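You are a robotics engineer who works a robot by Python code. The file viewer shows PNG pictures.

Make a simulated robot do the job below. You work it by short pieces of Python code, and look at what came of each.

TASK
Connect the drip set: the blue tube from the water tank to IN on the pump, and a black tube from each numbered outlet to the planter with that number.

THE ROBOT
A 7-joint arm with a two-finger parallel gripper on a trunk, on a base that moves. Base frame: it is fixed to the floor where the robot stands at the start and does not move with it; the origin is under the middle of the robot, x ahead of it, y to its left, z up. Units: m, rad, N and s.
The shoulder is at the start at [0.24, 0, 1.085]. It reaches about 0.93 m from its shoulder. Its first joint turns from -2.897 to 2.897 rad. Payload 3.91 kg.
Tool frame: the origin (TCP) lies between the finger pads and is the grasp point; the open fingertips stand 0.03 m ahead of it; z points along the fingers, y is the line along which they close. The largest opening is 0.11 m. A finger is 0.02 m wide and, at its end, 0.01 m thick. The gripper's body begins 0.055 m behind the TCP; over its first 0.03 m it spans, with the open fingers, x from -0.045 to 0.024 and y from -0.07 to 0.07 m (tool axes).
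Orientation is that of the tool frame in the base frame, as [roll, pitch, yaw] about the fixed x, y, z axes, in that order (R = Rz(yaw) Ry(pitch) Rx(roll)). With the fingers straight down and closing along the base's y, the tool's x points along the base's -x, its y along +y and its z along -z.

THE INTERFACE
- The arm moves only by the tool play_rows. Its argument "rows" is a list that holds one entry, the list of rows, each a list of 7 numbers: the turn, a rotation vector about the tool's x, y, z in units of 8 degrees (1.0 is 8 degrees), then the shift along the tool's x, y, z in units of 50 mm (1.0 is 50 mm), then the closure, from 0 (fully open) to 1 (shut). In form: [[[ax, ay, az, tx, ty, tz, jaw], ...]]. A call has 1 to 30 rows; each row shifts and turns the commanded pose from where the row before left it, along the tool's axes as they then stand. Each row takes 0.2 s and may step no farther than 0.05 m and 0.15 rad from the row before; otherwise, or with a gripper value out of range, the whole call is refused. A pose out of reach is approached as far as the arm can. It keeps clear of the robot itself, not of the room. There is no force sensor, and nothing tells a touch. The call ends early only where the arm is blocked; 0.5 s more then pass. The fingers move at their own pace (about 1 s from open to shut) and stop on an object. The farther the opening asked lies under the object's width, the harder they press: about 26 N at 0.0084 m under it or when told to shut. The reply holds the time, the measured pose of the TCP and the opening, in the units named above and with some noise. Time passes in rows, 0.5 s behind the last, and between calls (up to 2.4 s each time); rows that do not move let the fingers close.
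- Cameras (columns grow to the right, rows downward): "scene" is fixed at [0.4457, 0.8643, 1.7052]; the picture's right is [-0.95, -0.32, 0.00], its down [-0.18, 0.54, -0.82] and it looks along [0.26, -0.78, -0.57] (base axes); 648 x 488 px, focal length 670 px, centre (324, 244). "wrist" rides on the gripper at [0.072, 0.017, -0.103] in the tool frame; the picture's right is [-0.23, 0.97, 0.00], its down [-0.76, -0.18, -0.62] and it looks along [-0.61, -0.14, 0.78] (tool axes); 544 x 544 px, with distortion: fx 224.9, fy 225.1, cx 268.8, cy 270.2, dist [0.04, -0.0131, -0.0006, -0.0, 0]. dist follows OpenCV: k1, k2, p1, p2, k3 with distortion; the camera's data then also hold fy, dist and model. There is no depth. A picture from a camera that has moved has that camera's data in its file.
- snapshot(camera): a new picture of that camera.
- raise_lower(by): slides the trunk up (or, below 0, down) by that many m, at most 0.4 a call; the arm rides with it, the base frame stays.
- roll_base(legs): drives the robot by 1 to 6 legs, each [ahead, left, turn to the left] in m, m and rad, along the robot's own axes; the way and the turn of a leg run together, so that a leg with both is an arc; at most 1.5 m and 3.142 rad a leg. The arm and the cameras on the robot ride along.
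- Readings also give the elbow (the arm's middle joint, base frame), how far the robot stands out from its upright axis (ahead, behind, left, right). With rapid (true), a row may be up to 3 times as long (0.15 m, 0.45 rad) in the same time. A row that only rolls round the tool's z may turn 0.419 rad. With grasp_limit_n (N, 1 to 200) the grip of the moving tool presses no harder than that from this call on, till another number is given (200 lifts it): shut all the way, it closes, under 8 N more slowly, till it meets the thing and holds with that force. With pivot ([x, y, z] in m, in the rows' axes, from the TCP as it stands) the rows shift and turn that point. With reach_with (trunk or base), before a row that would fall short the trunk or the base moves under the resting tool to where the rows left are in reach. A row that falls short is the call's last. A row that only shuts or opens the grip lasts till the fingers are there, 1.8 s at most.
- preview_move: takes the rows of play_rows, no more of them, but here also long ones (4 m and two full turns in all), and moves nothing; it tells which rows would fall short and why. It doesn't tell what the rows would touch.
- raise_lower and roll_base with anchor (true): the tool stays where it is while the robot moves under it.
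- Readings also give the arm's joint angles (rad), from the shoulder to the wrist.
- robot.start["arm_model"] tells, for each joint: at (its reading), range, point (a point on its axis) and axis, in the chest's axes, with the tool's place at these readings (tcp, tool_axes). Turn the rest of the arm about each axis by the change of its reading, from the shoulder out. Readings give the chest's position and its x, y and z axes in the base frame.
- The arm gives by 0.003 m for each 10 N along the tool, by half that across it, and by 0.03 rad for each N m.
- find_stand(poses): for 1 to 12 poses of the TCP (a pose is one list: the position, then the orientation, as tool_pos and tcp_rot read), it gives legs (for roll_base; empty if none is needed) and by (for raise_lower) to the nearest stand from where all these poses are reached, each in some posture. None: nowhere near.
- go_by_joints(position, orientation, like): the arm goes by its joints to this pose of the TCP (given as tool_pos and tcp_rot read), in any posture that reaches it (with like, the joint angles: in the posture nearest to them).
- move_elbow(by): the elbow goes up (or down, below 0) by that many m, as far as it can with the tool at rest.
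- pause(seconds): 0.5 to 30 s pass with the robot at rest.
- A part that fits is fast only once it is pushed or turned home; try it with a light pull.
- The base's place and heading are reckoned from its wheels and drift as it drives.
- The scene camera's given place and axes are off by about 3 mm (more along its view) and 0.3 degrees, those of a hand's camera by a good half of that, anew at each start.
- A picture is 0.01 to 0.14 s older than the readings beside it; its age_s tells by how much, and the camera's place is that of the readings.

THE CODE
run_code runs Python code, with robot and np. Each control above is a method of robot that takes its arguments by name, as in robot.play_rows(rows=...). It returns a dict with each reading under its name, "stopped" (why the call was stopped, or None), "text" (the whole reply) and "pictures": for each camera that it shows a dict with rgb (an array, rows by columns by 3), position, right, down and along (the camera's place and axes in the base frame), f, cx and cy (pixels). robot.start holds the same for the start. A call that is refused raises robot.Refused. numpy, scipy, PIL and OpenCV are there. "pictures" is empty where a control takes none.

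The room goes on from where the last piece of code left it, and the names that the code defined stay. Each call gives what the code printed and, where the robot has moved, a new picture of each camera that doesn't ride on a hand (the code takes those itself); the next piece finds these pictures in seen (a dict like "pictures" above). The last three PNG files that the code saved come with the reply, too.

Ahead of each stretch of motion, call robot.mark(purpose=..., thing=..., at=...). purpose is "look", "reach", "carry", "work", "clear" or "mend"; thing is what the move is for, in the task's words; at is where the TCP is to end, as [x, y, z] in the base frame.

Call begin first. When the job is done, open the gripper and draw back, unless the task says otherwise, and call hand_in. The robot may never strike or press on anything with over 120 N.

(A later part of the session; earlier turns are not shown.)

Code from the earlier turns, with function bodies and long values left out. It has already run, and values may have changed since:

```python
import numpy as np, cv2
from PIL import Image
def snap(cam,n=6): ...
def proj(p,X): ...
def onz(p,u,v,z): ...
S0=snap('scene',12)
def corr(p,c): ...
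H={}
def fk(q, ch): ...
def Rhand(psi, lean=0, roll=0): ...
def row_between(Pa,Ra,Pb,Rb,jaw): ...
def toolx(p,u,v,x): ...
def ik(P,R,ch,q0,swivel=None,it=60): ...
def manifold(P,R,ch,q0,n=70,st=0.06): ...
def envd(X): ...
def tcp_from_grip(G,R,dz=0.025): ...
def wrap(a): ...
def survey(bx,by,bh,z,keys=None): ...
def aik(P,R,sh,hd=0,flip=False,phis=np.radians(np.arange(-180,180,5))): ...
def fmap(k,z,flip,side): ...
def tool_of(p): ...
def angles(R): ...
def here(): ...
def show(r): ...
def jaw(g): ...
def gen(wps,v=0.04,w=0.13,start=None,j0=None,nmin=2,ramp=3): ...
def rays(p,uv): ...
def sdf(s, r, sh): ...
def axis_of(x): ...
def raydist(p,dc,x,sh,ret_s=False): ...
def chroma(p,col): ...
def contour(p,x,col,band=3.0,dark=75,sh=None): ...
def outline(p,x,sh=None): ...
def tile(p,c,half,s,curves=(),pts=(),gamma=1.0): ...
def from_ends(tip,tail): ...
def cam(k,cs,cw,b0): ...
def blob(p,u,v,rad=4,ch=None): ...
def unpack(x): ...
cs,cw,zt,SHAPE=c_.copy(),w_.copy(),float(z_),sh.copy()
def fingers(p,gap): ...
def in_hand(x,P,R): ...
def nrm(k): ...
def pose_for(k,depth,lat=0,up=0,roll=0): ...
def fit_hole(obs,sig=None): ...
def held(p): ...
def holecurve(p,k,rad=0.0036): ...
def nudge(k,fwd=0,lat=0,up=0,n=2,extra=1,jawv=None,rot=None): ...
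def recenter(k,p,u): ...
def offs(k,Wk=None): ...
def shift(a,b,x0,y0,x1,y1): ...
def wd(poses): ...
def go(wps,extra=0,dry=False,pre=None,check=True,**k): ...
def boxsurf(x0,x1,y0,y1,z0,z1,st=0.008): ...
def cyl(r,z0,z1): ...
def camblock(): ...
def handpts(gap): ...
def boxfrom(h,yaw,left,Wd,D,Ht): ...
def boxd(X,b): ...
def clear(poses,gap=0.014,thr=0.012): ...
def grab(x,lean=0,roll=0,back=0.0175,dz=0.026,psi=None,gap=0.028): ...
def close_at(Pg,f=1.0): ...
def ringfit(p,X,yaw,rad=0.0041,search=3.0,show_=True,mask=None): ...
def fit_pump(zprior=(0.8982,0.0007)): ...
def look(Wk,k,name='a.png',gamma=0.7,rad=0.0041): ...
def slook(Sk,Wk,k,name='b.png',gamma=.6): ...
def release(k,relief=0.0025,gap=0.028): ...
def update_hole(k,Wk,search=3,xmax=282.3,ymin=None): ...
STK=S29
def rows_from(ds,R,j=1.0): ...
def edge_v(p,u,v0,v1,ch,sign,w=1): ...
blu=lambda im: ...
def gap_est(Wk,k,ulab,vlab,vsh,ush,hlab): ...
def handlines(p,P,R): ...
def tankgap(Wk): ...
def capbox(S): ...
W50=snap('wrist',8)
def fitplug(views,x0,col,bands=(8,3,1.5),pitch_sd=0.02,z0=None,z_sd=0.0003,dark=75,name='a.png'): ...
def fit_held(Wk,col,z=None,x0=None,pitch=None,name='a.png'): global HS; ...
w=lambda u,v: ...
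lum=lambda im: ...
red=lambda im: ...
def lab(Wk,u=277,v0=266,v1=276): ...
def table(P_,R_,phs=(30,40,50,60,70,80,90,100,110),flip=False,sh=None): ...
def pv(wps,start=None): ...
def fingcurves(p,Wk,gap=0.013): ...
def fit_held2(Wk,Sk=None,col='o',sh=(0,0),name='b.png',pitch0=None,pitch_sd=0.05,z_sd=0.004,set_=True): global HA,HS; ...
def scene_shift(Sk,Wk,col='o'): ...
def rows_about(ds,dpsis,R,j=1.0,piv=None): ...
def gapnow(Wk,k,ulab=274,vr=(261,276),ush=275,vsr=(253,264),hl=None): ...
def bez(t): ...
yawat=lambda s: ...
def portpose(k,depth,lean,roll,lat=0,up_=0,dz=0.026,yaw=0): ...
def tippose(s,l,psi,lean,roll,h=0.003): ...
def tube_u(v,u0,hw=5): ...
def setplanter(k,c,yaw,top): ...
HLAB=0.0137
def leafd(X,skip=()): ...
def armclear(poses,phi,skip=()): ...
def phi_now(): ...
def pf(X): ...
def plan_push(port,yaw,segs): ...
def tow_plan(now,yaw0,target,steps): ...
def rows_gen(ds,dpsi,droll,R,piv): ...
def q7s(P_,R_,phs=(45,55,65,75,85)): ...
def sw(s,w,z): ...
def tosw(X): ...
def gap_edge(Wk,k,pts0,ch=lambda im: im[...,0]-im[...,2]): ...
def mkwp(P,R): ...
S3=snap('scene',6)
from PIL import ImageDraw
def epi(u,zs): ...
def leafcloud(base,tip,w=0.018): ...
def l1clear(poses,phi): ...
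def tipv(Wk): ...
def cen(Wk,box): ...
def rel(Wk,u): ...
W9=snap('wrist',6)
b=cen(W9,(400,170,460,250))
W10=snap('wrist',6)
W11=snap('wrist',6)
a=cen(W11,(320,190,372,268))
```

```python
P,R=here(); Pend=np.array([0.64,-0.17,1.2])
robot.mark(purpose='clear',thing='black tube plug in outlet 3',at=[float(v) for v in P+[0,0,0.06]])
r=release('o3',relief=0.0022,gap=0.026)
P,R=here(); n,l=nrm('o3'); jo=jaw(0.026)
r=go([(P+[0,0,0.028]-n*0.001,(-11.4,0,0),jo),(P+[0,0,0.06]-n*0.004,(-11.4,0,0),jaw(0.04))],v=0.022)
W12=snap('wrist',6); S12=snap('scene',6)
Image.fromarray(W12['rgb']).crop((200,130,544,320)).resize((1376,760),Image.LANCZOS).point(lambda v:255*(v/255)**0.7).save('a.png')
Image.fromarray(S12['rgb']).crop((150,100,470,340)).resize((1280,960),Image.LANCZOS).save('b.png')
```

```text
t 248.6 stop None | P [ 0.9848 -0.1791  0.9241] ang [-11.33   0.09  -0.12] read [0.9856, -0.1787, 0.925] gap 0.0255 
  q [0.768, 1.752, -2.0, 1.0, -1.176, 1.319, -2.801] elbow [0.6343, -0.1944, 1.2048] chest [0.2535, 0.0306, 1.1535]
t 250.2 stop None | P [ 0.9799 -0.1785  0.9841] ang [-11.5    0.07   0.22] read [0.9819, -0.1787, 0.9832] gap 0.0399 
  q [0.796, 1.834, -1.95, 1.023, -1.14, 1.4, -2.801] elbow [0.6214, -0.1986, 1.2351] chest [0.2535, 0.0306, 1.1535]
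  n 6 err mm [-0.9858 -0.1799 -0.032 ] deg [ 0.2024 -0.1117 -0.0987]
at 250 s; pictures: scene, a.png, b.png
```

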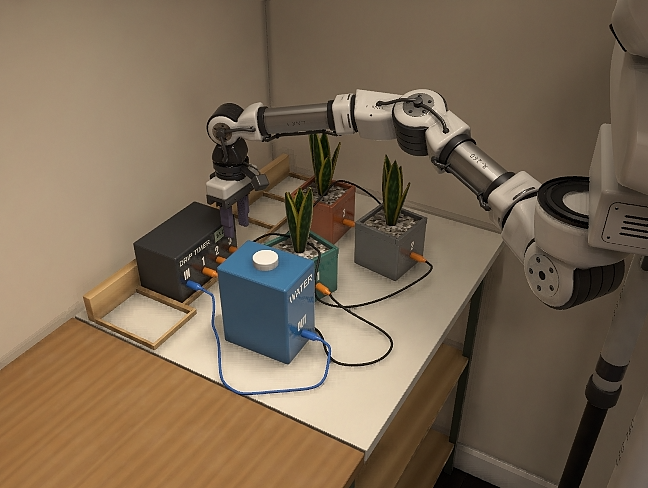

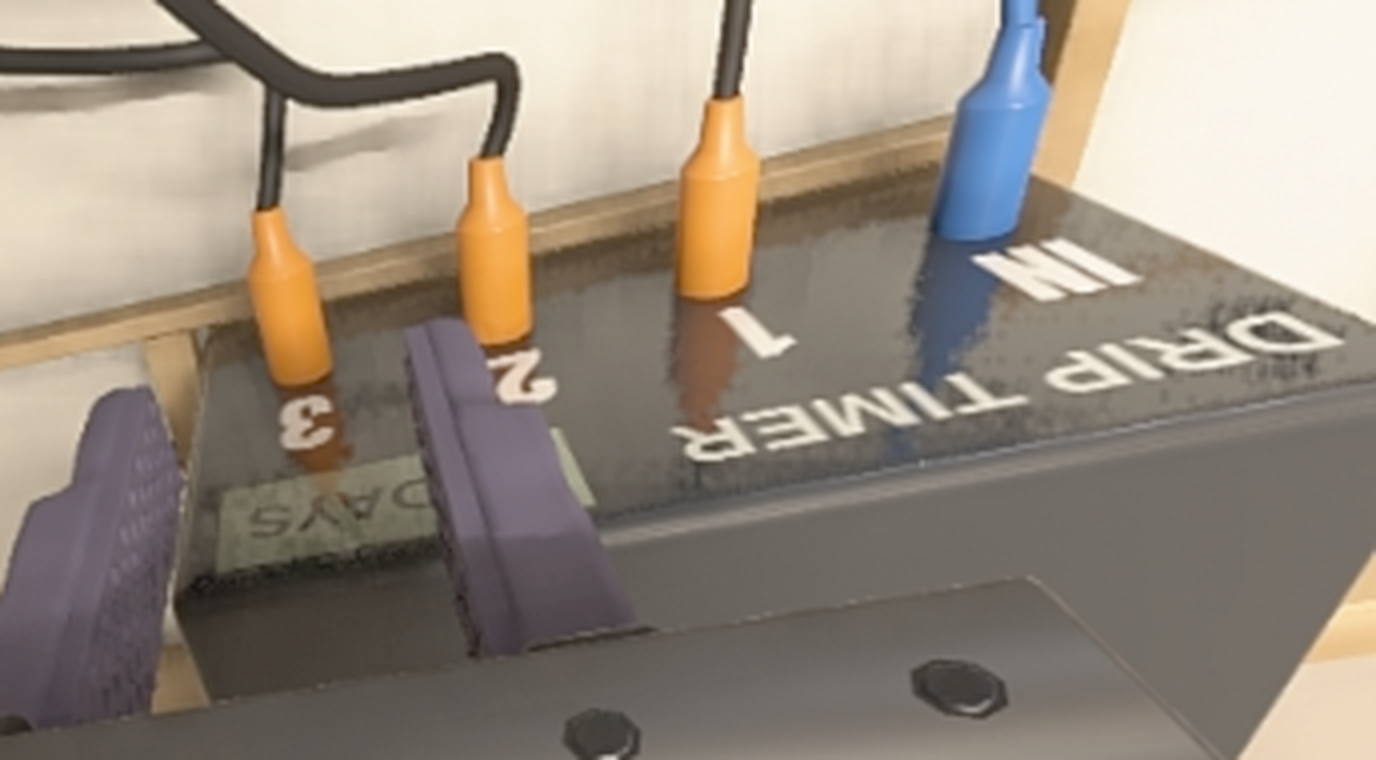

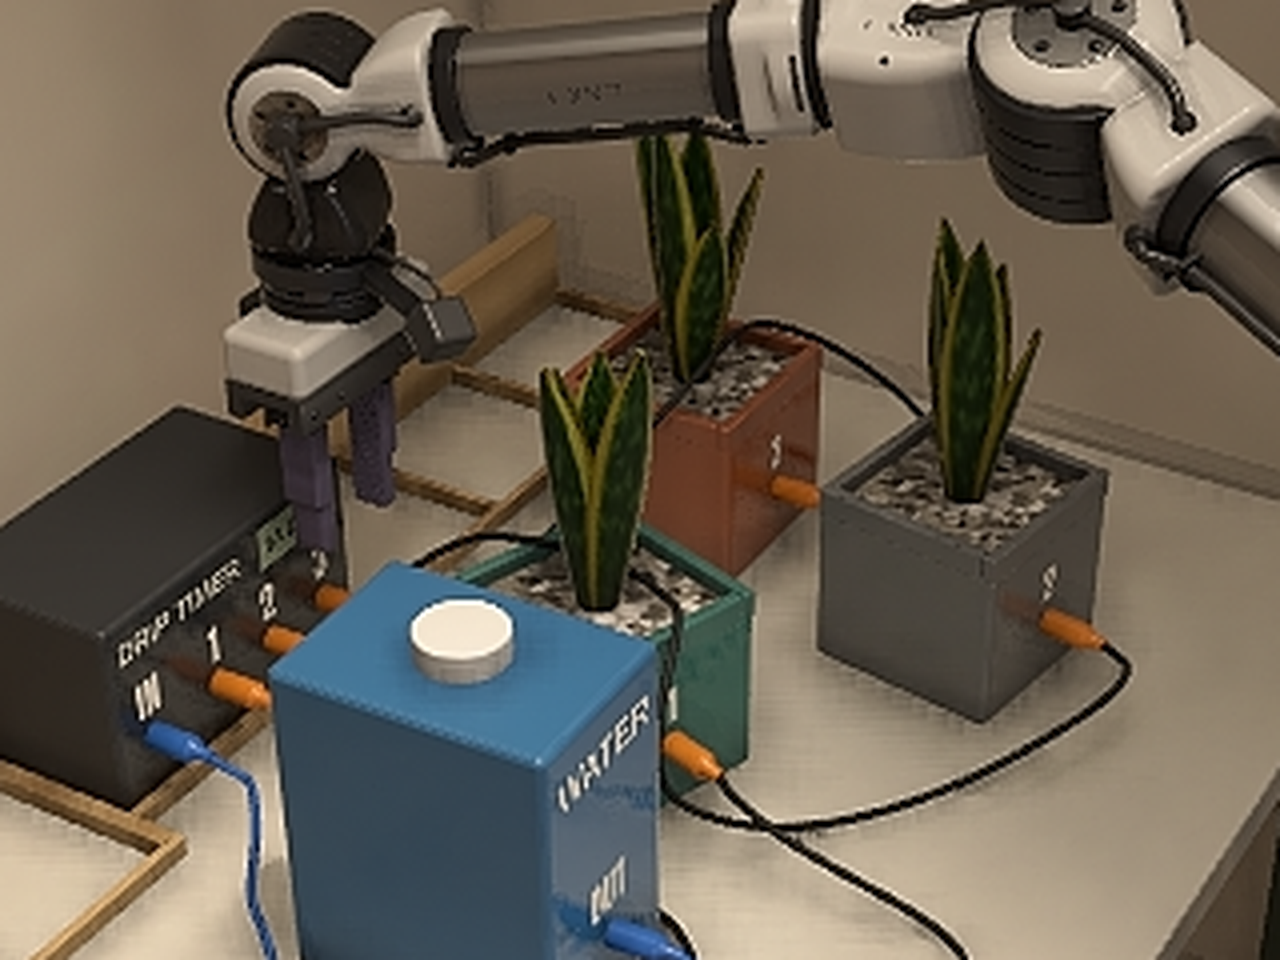

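```python
P,R=here(); Pend=np.array([0.70,-0.19,1.235])
wps=[(P+[-0.006,0,0.07],(-12,0,0),jaw(0.06)),(sw(0.96,0.39,1.16),(-14,0,0),jaw(0.09)),(sw(0.86,0.365,1.222),(-17,0,0),0.0),(Pend,(-20,0,0),0.0)]
rows,poses=go(wps,v=0.04,dry=True); c_=clear(poses[2:],gap=0.11,thr=0.035); print(l1clear(poses,62)[0], armclear(poses,80,skip=(1,)))
```

```text
14 rows every row is in reach [0.661, 0.662, 0.663, 0.664, 0.664, 0.661, 0.646, 0.626, 0.601, 0.572, 0.544, 0.52, 0.505, 0.499]
  clearance: all > 0.035
[0.04  0.05  0.068 0.094 0.125 0.141 0.152 0.162 0.164 0.167 0.172 0.177
 0.182 0.185] [0.04  0.049 0.063 0.081 0.099 0.117 0.137 0.158 0.182 0.202 0.218 0.233
 0.244 0.248]
at 250 s; pictures: scene
```

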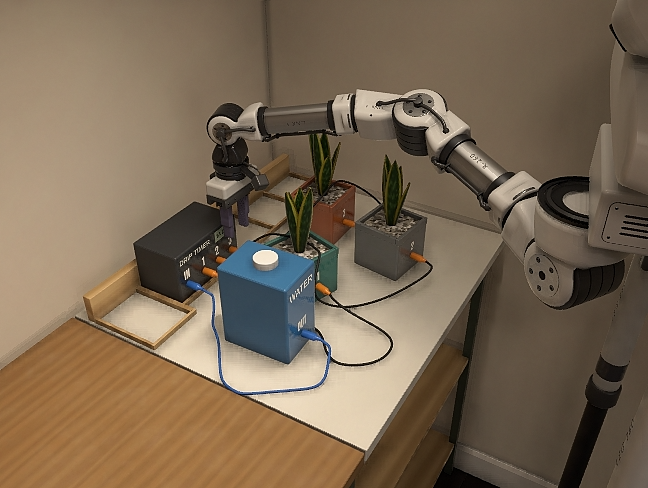

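```python
robot.mark(purpose='clear',thing='drip set',at=[float(v) for v in Pend])
r=go(wps,v=0.04)
WF=snap('wrist',8); SF=snap('scene',8)
Image.fromarray(WF['rgb']).resize((1088,1088),Image.LANCZOS).save('a.png')
Image.fromarray(SF['rgb']).crop((120,110,480,410)).resize((1440,1200),Image.LANCZOS).save('b.png')
Image.fromarray(S0['rgb']).crop((120,110,480,410)).resize((1440,1200),Image.LANCZOS).save('c.png')
print(r['finger_gap'])
```

```text
t 253.3 stop None | P [ 0.6999 -0.1927  1.236 ] ang [-19.76   0.18  -0.22] read [0.7001, -0.1929, 1.2358] gap 0.1098 
  q [1.58, 1.962, -1.093, 1.808, -1.054, 1.902, -2.384] elbow [0.3819, -0.2962, 1.3094] chest [0.2533, 0.0307, 1.1536]
  n 14 err mm [-0.1049 -2.654   1.0482] deg [-0.2685 -0.0941  0.2399]
0.1098
at 253 s; pictures: scene, a.png, b.png, c.png
```

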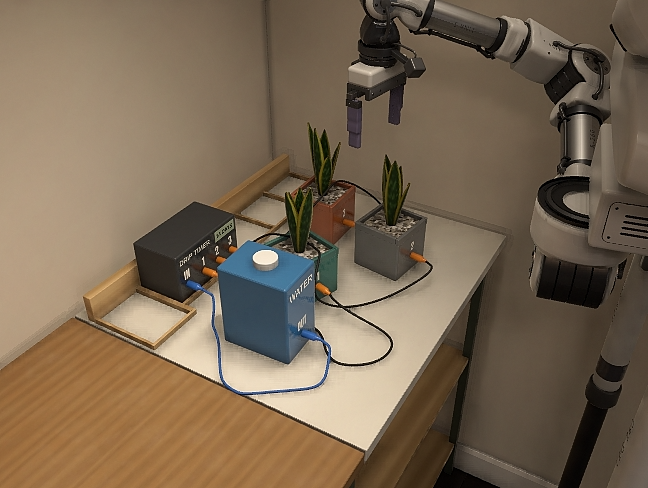

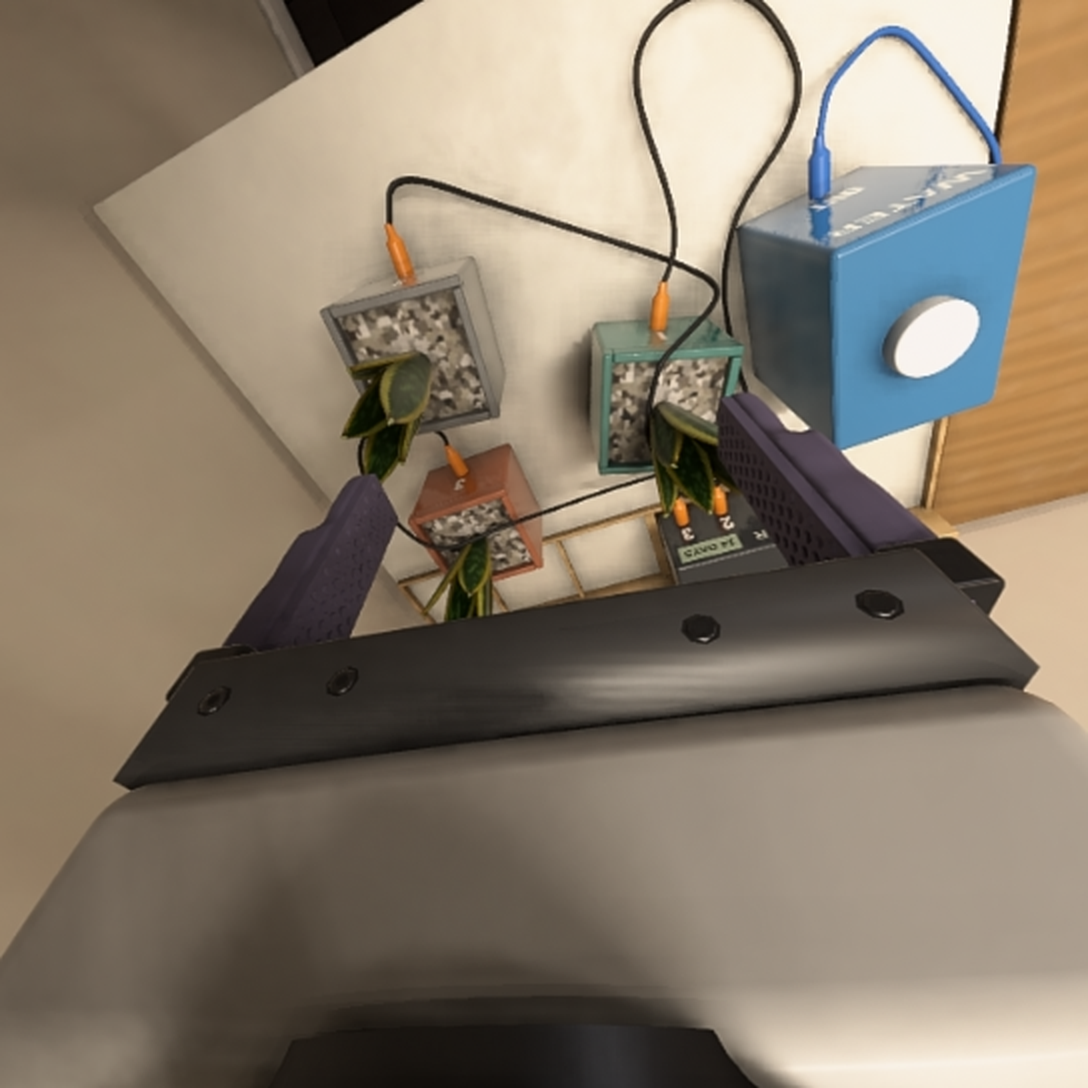

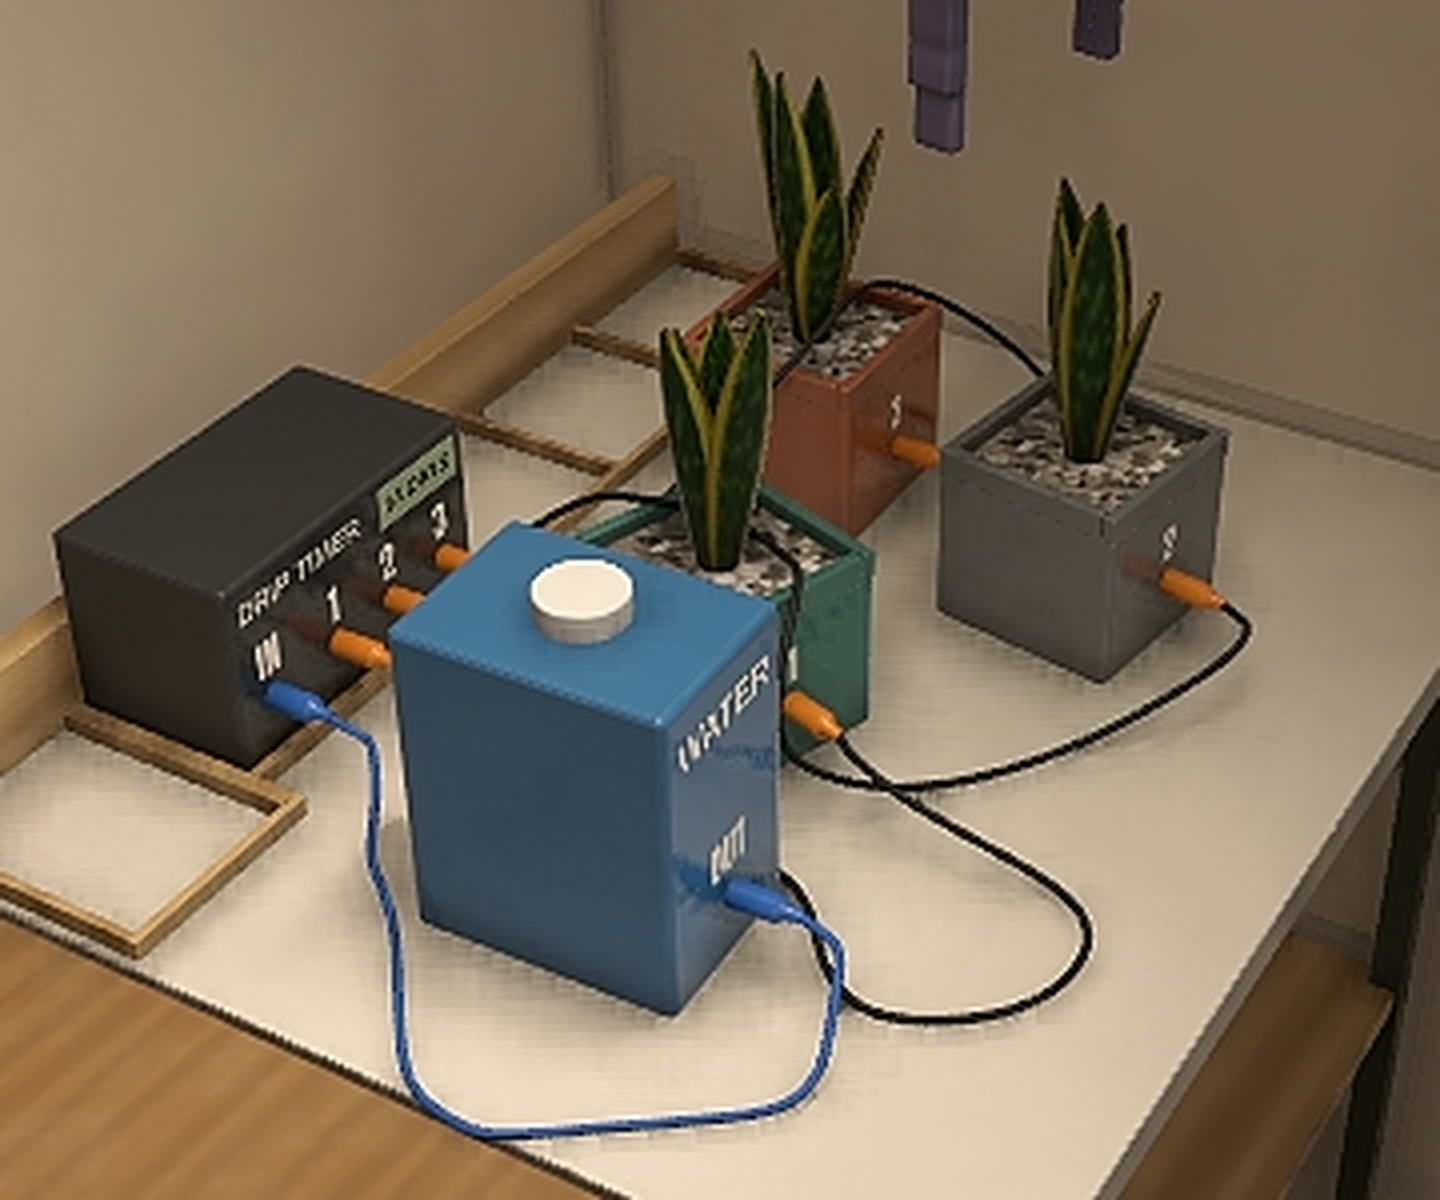

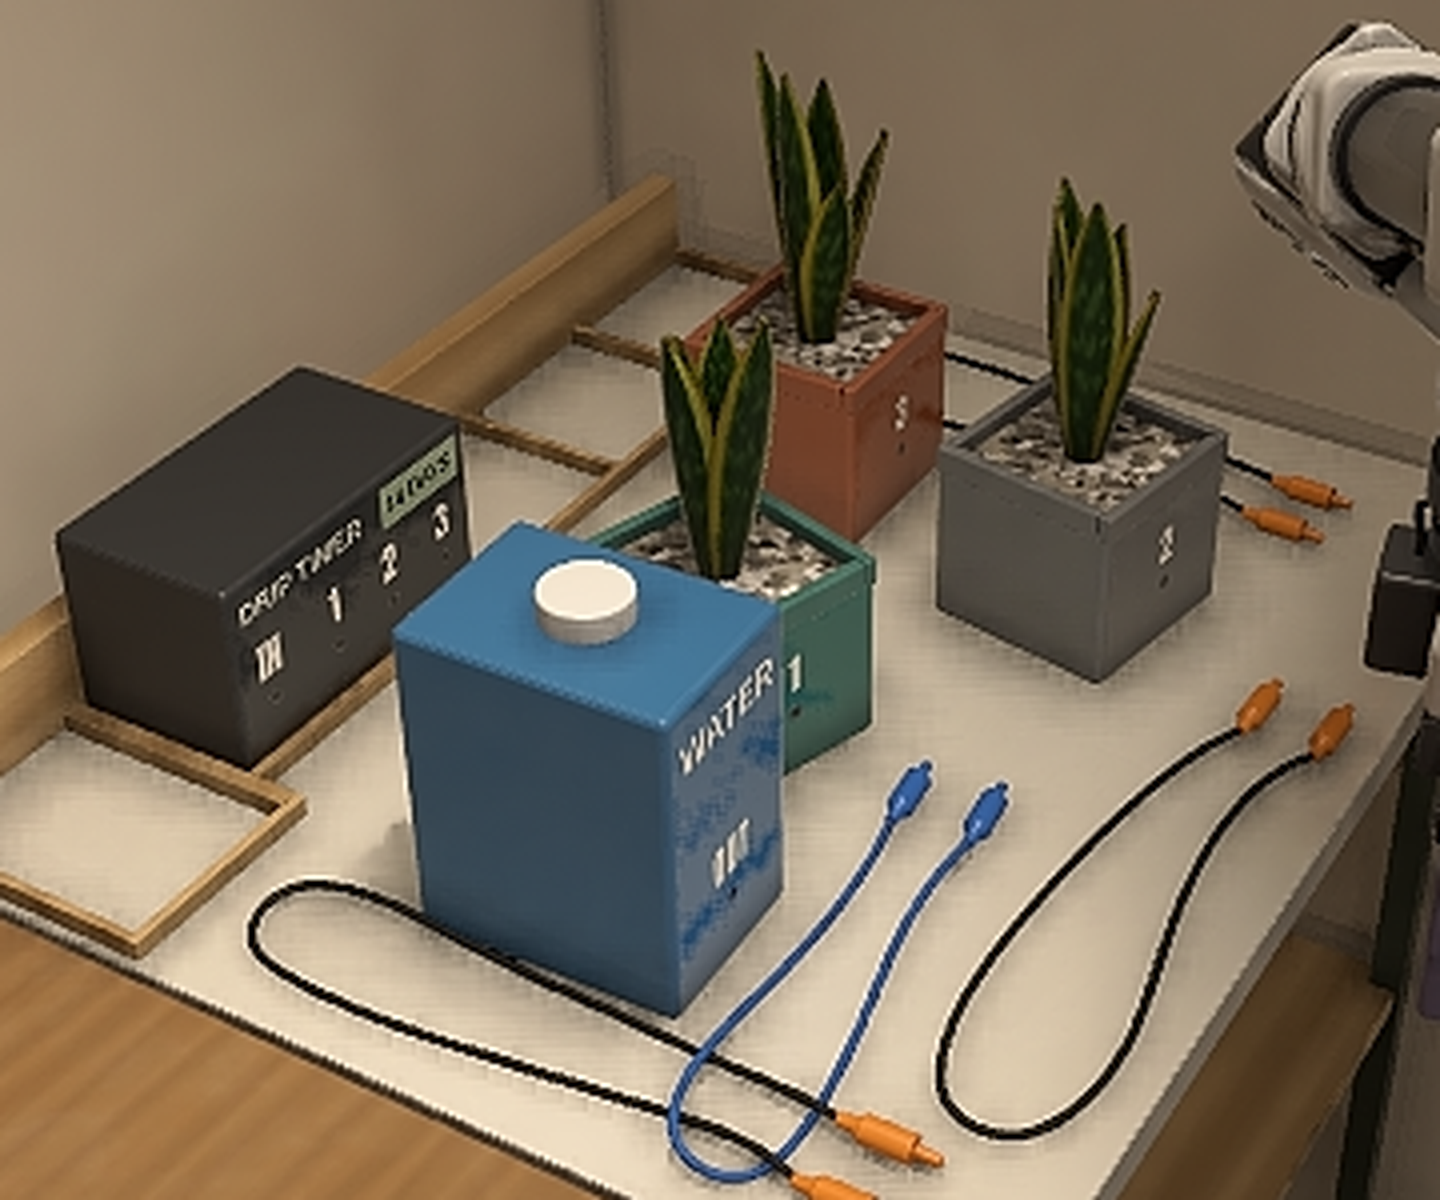

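```python
pw=corr(WF,cw); ps=corr(SF,cs)
top=np.hstack([tile(pw,(u/2,v/2),22,8,gamma=0.8) for u,v in [(820,190),(660,320),(405,268),(458,466)]])
bot=np.hstack([tile(ps,(120+u/4,110+v/4),16,11,gamma=0.7) for u,v in [(740,895),(800,710),(1175,582),(905,448)]])
Image.fromarray(np.vstack([top,bot])).save('a.png')
# has plug c1 or planter 3 moved since its pull test?
for nm,box in (('c1',(338,216,356,230)),('h2',(406,248,428,266)),('h1',(314,280,332,298)),('OUT',(298,326,324,344)),('pl3',(322,196,356,240))):
    a=S3['rgb'][box[1]:box[3],box[0]:box[2]].astype(np.float32); b=SF['rgb'][box[1]:box[3],box[0]:box[2]].astype(np.float32)
    ca=a[...,0]-a[...,2]; cb=b[...,0]-b[...,2]; gy,gx=np.gradient((ca+cb)/2); A=np.c_[gx.ravel(),gy.ravel(),ca.ravel(),np.ones(ca.size)]
    print(nm,'shift px',np.round(np.linalg.lstsq(A,(ca-cb).ravel(),rcond=None)[0][:2],2))
```

```text
c1 shift px [-0.02  0.1 ]
h2 shift px [-0.02  0.  ]
h1 shift px [0.06 0.05]
OUT shift px [ 0.01 -0.  ]
pl3 shift px [-0.02  0.11]
at 253 s; pictures: a.png
```

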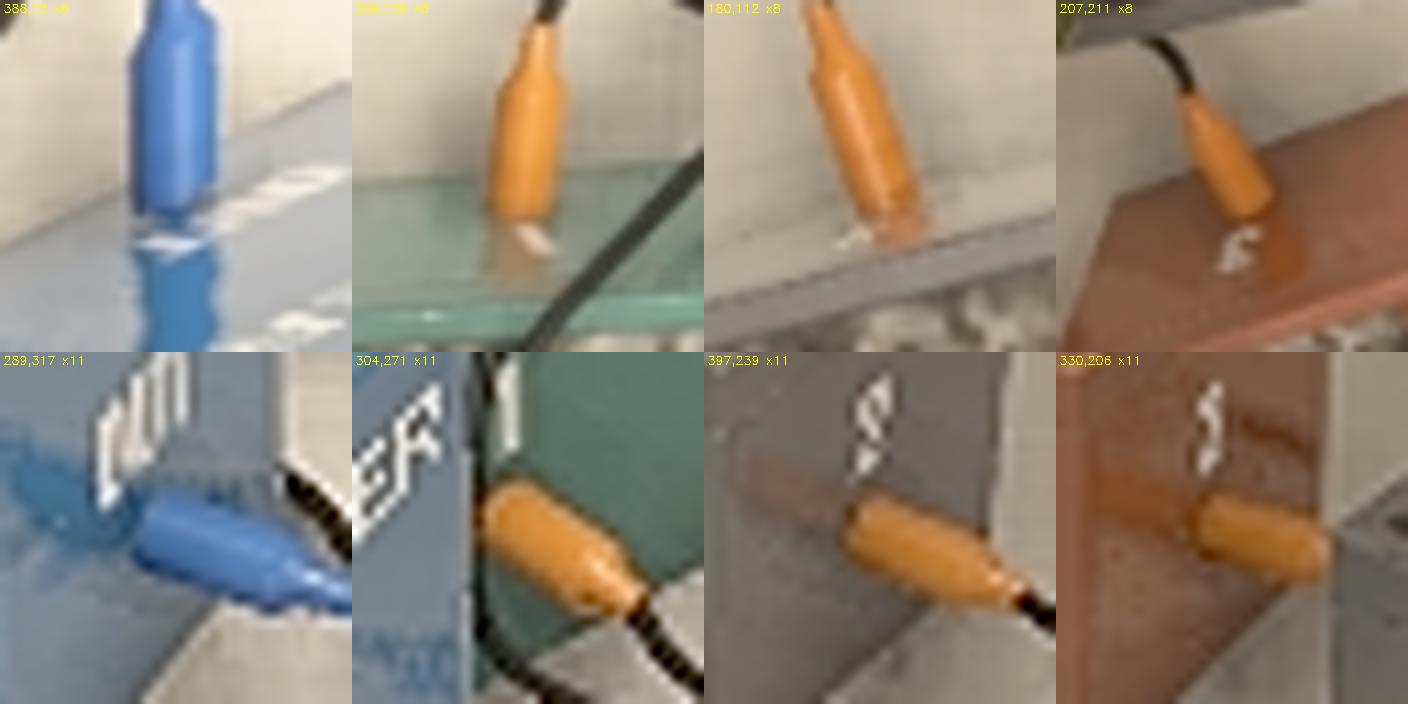

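```python
WF=snap('wrist',24); SF=snap('scene',24); pw=corr(WF,cw); ps=corr(SF,cs)
Image.fromarray(np.hstack([tile(pw,(410,97),16,22,gamma=0.9),tile(ps,(305,333),16,22,gamma=0.7)])).save('a.png')
pics=[k for k,v in globals().items() if isinstance(v,dict) and 'rgb' in v]
out=[]
for k in pics:
    v=globals()[k]
    if 'dist' in v:
        d=np.linalg.norm(np.array(v['position'])-H['OUT']); 
        z=(H['OUT']-np.array(v['position']))@np.array(v['along'])/d
        u=proj(corr(v,cw),H['OUT'])[0]
        if z>0.55 and 0<u[0]<544 and 0<u[1]<300: out.append((k,round(float(d),3),np.round(u).tolist()))
print(len(pics),out)
```

```text
143 [('w1', 0.543, [213.0, 261.0]), ('w2', 0.282, [323.0, 196.0]), ('w6', 0.189, [435.0, 183.0]), ('w7', 0.18, [281.0, 265.0]), ('W13', 0.12, [421.0, 222.0]), ('W17', 0.269, [50.0, 48.0]), ('w17', 0.268, [52.0, 44.0]), ('W24', 0.16, [401.0, 216.0]), ('W25', 0.132, [429.0, 236.0]), ('W26', 0.134, [427.0, 240.0]), ('W27', 0.184, [280.0, 264.0]), ('W28', 0.179, [282.0, 260.0]), ('W29', 0.164, [275.0, 249.0]), ('W30', 0.159, [275.0, 246.0]), ('W31', 0.16, [274.0, 246.0]), ('W32', 0.166, [279.0, 252.0]), ('W33', 0.145, [270.0, 230.0]), ('W34', 0.146, [270.0, 232.0]), ('W35', 0.147, [274.0, 233.0]), ('W36', 0.168, [278.0, 254.0]), ('W37', 0.172, [279.0, 258.0]), ('W38', 0.173, [279.0, 257.0]), ('W39', 0.135, [264.0, 214.0]), ('W41', 0.139, [268.0, 222.0]), ('W42', 0.116, [251.0, 165.0]), ('W43', 0.121, [258.0, 178.0]), ('W44', 0.118, [256.0, 175.0]), ('W45', 0.144, [270.0, 224.0]), ('W46', 0.159, [276.0, 242.0]), ('W47', 0.125, [257.0, 190.0]), ('W48', 0.138, [264.0, 212.0]), ('W49', 0.166, [277.0, 248.0]), ('W50', 0.165, [277.0, 248.0]), ('pw', 0.488, [414.0, 98.0]), ('WF', 0.488, [411.0, 98.0])]
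at 253 s; pictures: a.png
```

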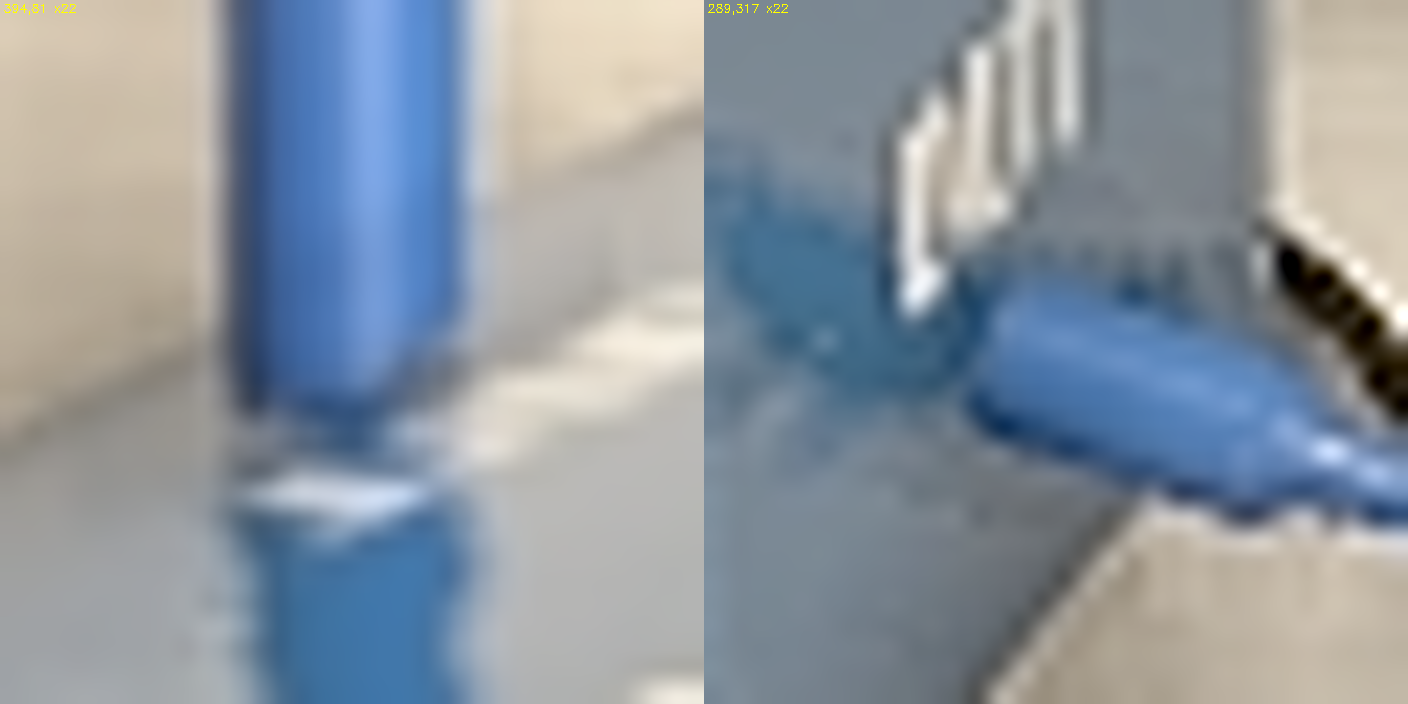

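```python
ks=['W41','W42','W43','W44','W45','W46','W47','W48','W49','W50']
ts=[]
for k in ks:
    v=globals()[k]; t=Image.fromarray(tile(corr(v,cw),(274,258),24,7,gamma=0.7)); d=ImageDraw.Draw(t); P_,R_=tool_of(v); d.text((4,20),k+' %s'%np.round(P_,4),fill='white'); d.text((4,34),str(np.round(angles(R_),1)),fill='white'); ts.append(np.array(t))
Image.fromarray(np.vstack([np.hstack(ts[:5]),np.hstack(ts[5:])])).save('a.png')
ss=[k for k in pics if 'dist' not in globals()[k]]; print(ss)
```

```text
['S0', 'S', 'S1', 'S2', 'S3', 'S6', 'Sc', 'S7', 'S9', 'S10', 'S11', 'S12', 'S13', 'S17', 'S18', 'S19', 'S20', 'S21', 'S22', 's22', 'S24', 'S27', 'S29', 'STK', 'S30', 'S31', 'Sb', 'S32', 'S33', 'S34', 'S35', 'S36', 'S37', 'S38', 'S39', 'S40', 'Sk', 'S41', 'S42', 'S43', 'S44', 'S45', 'S46', 'S47', 'S48', 'S49', 'S50', 'S51', 'S54', 's54', 'Sx', 'S_h2', 's2', 'S_pre', 'S_a', 'S_b', 'ps', 'Sp', 'S_1done', 'S_3m', 'S_before', 'S4', 'S5', 'SF']
at 253 s; pictures: a.png
```

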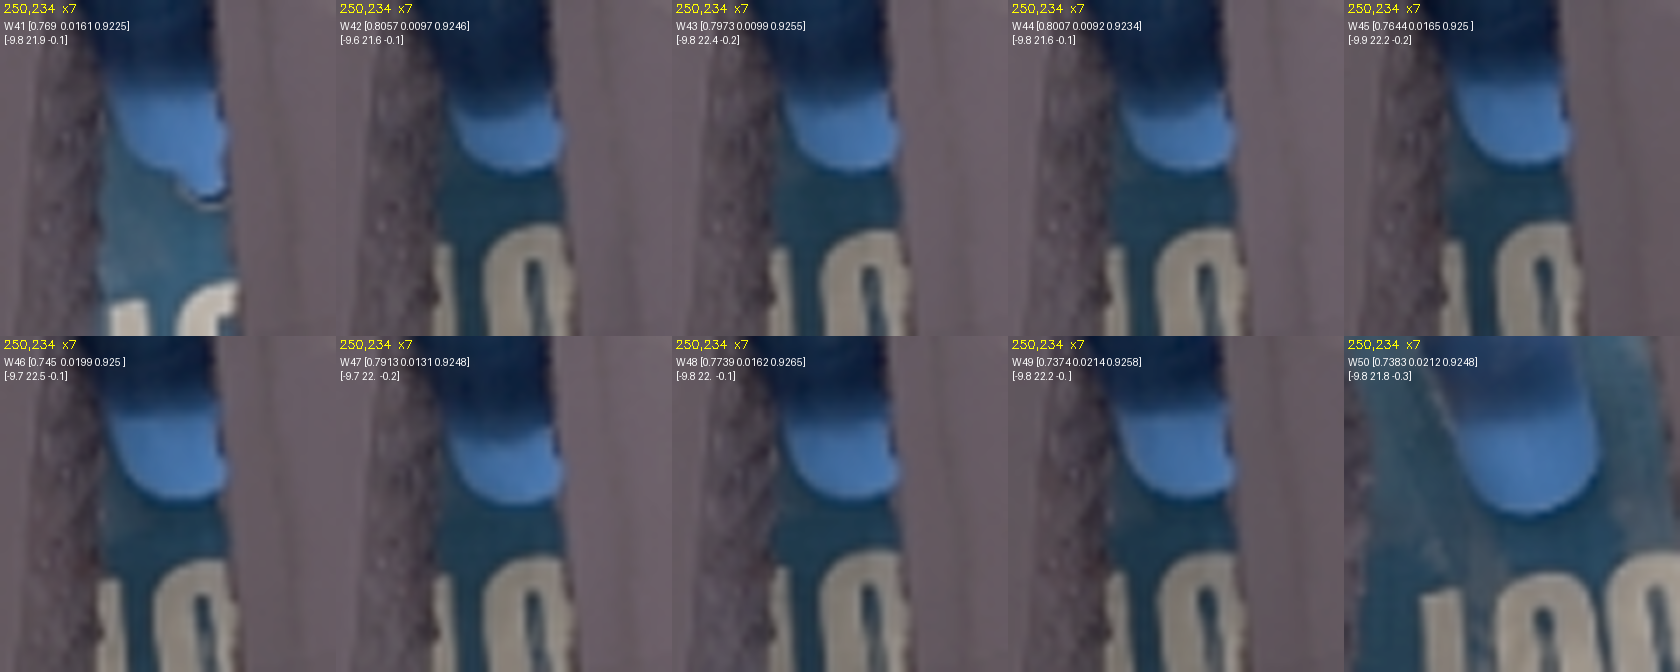

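```python
Image.fromarray(tile(pw,(420,100),55,10,gamma=0.9)).save('b.png')
x0=np.r_[H['OUT']-nrm('OUT')[0]*0.001,np.radians(-9.7),0.0]; x0[2]=0.8975
xb=fitplug([pw],x0,'b',bands=(5,2.5,1.2),z0=0.8975,dark=0)
```

```text
  plug [0.7652 0.017  0.8975] [-10.6  -0. ] bias 0.29 cost 5.9 [83]
at 253 s; pictures: b.png, a.png
```

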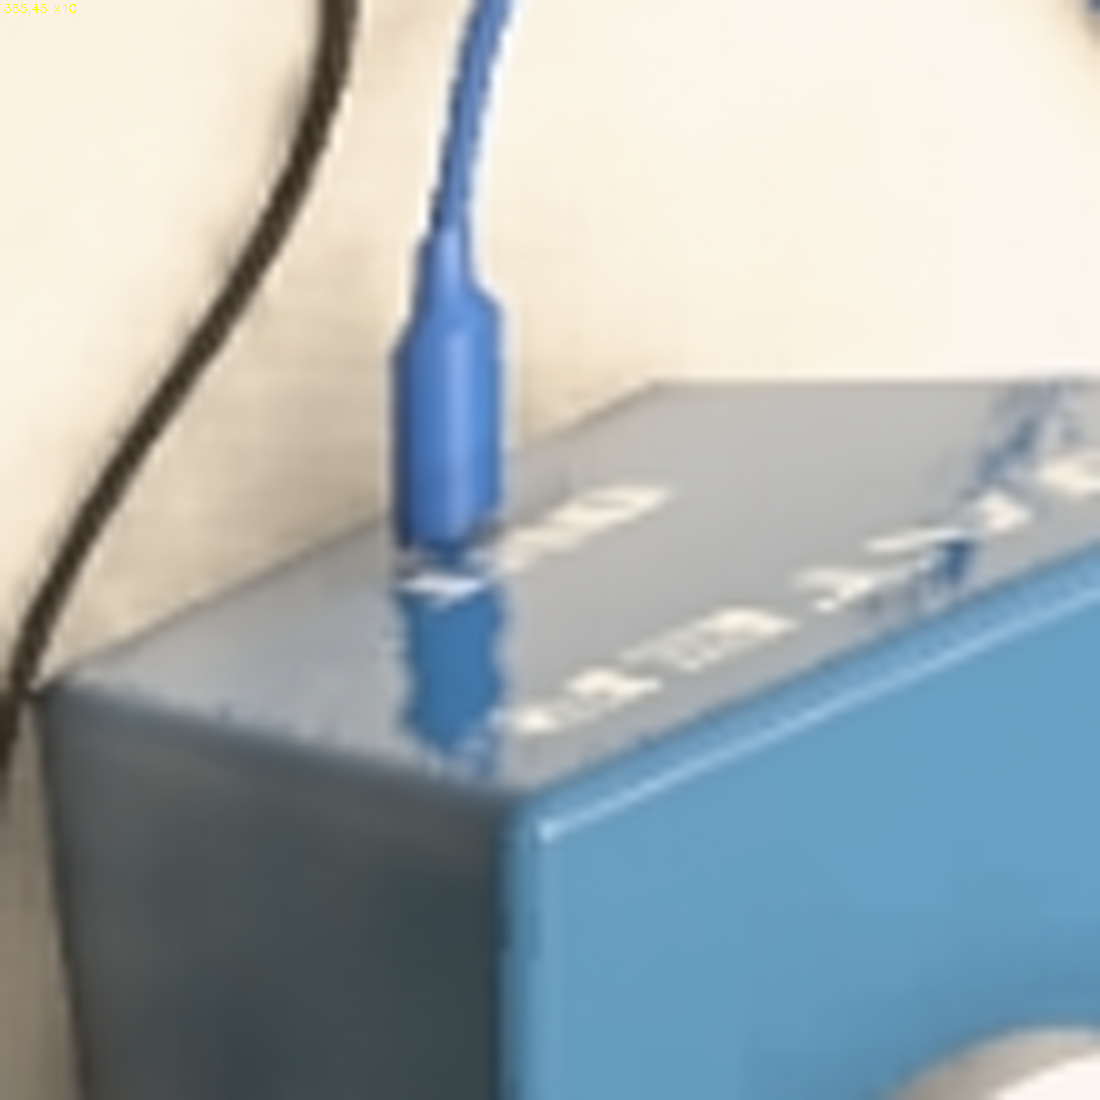

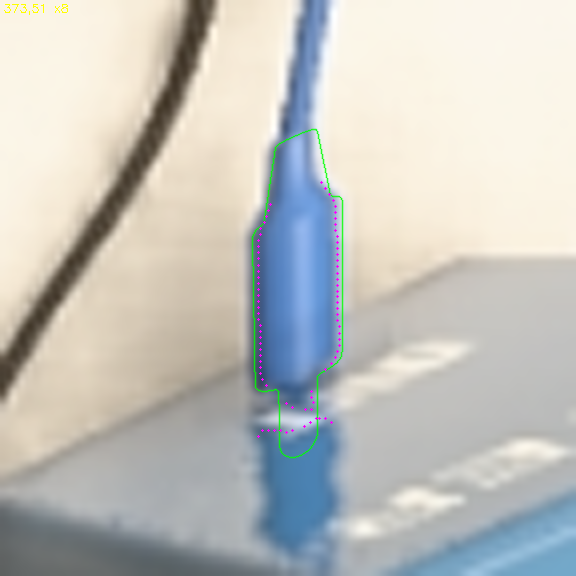

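```python
lumc=lambda im: im[...,0]
def edge_line(p,us,vfun,ch,sign,z,rng=3):
    return np.array([onz(p,u,edge_v(p,u,vfun(u)-rng,vfun(u)+rng,ch,sign,w=0),z) for u in us])
def gap_to(X,xs):
    c=X[:,:2].mean(0); _,_,Vt=np.linalg.svd(X[:,:2]-c); t=Vt[0]; n=np.array([t[1],-t[0]]); n*=np.sign(n[0]); return round((c-xs[:2])@n*1e3,2),round(np.degrees(np.arctan2(n[1],n[0])),1)
vf=lambda u: 45+(690-(u-365)*10*0+0)/10-0.5-((u-365+0.5)*10-50)*(690-385)/(655-50)/10
us=list(range(374,402))+list(range(418,428))
for z in (zt,zt+0.002,zt+0.004): print('tank bottom edge',z,gap_to(edge_line(pw,us,vf,lumc,-1,z),xb))
# label / hole geometry in the close pictures: gap from the label's edge
print(STK is not None, H['OUT'])
for k in ('W27','W28','W36','W37','W38','W41'):
    v=globals()[k]; P_,R_=tool_of(v); print(k,P_,np.round(angles(R_),1))
ks=['W27','W28','W36','W37','W38','W39','W41','W47','W49','W50']; ts=[]
for k in ks:
    v=globals()[k]; t=Image.fromarray(tile(corr(v,cw),(274,262),32,5,gamma=0.7)); d=ImageDraw.Draw(t); d.text((4,20),k,fill='white'); ts.append(np.array(t))
Image.fromarray(np.vstack([np.hstack(ts[:5]),np.hstack(ts[5:])])).save('a.png')
Image.fromarray(W50['rgb']).resize((1088,1088),Image.LANCZOS).save('b.png')
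```

```text
tank bottom edge 0.8590635387447902 (np.float64(1.49), np.float64(-9.0))
tank bottom edge 0.8610635387447902 (np.float64(1.07), np.float64(-9.0))
tank bottom edge 0.8630635387447902 (np.float64(0.66), np.float64(-9.0))
True [0.7665 0.0179 0.8987]
W27 [0.7164 0.0269 0.9255] [-9.6 21.7  0.1]
W28 [0.7217 0.0234 0.9249] [-9.7 21.6  0.1]
W36 [0.7329 0.0226 0.9233] [-9.7 22.  -0.1]
W37 [0.7284 0.0233 0.9223] [-9.7 22.  -0.1]
W38 [0.7276 0.0236 0.9243] [-9.7 22.  -0.1]
W41 [0.769  0.0161 0.9225] [-9.8 21.9 -0.1]
at 253 s; pictures: a.png, b.png
```

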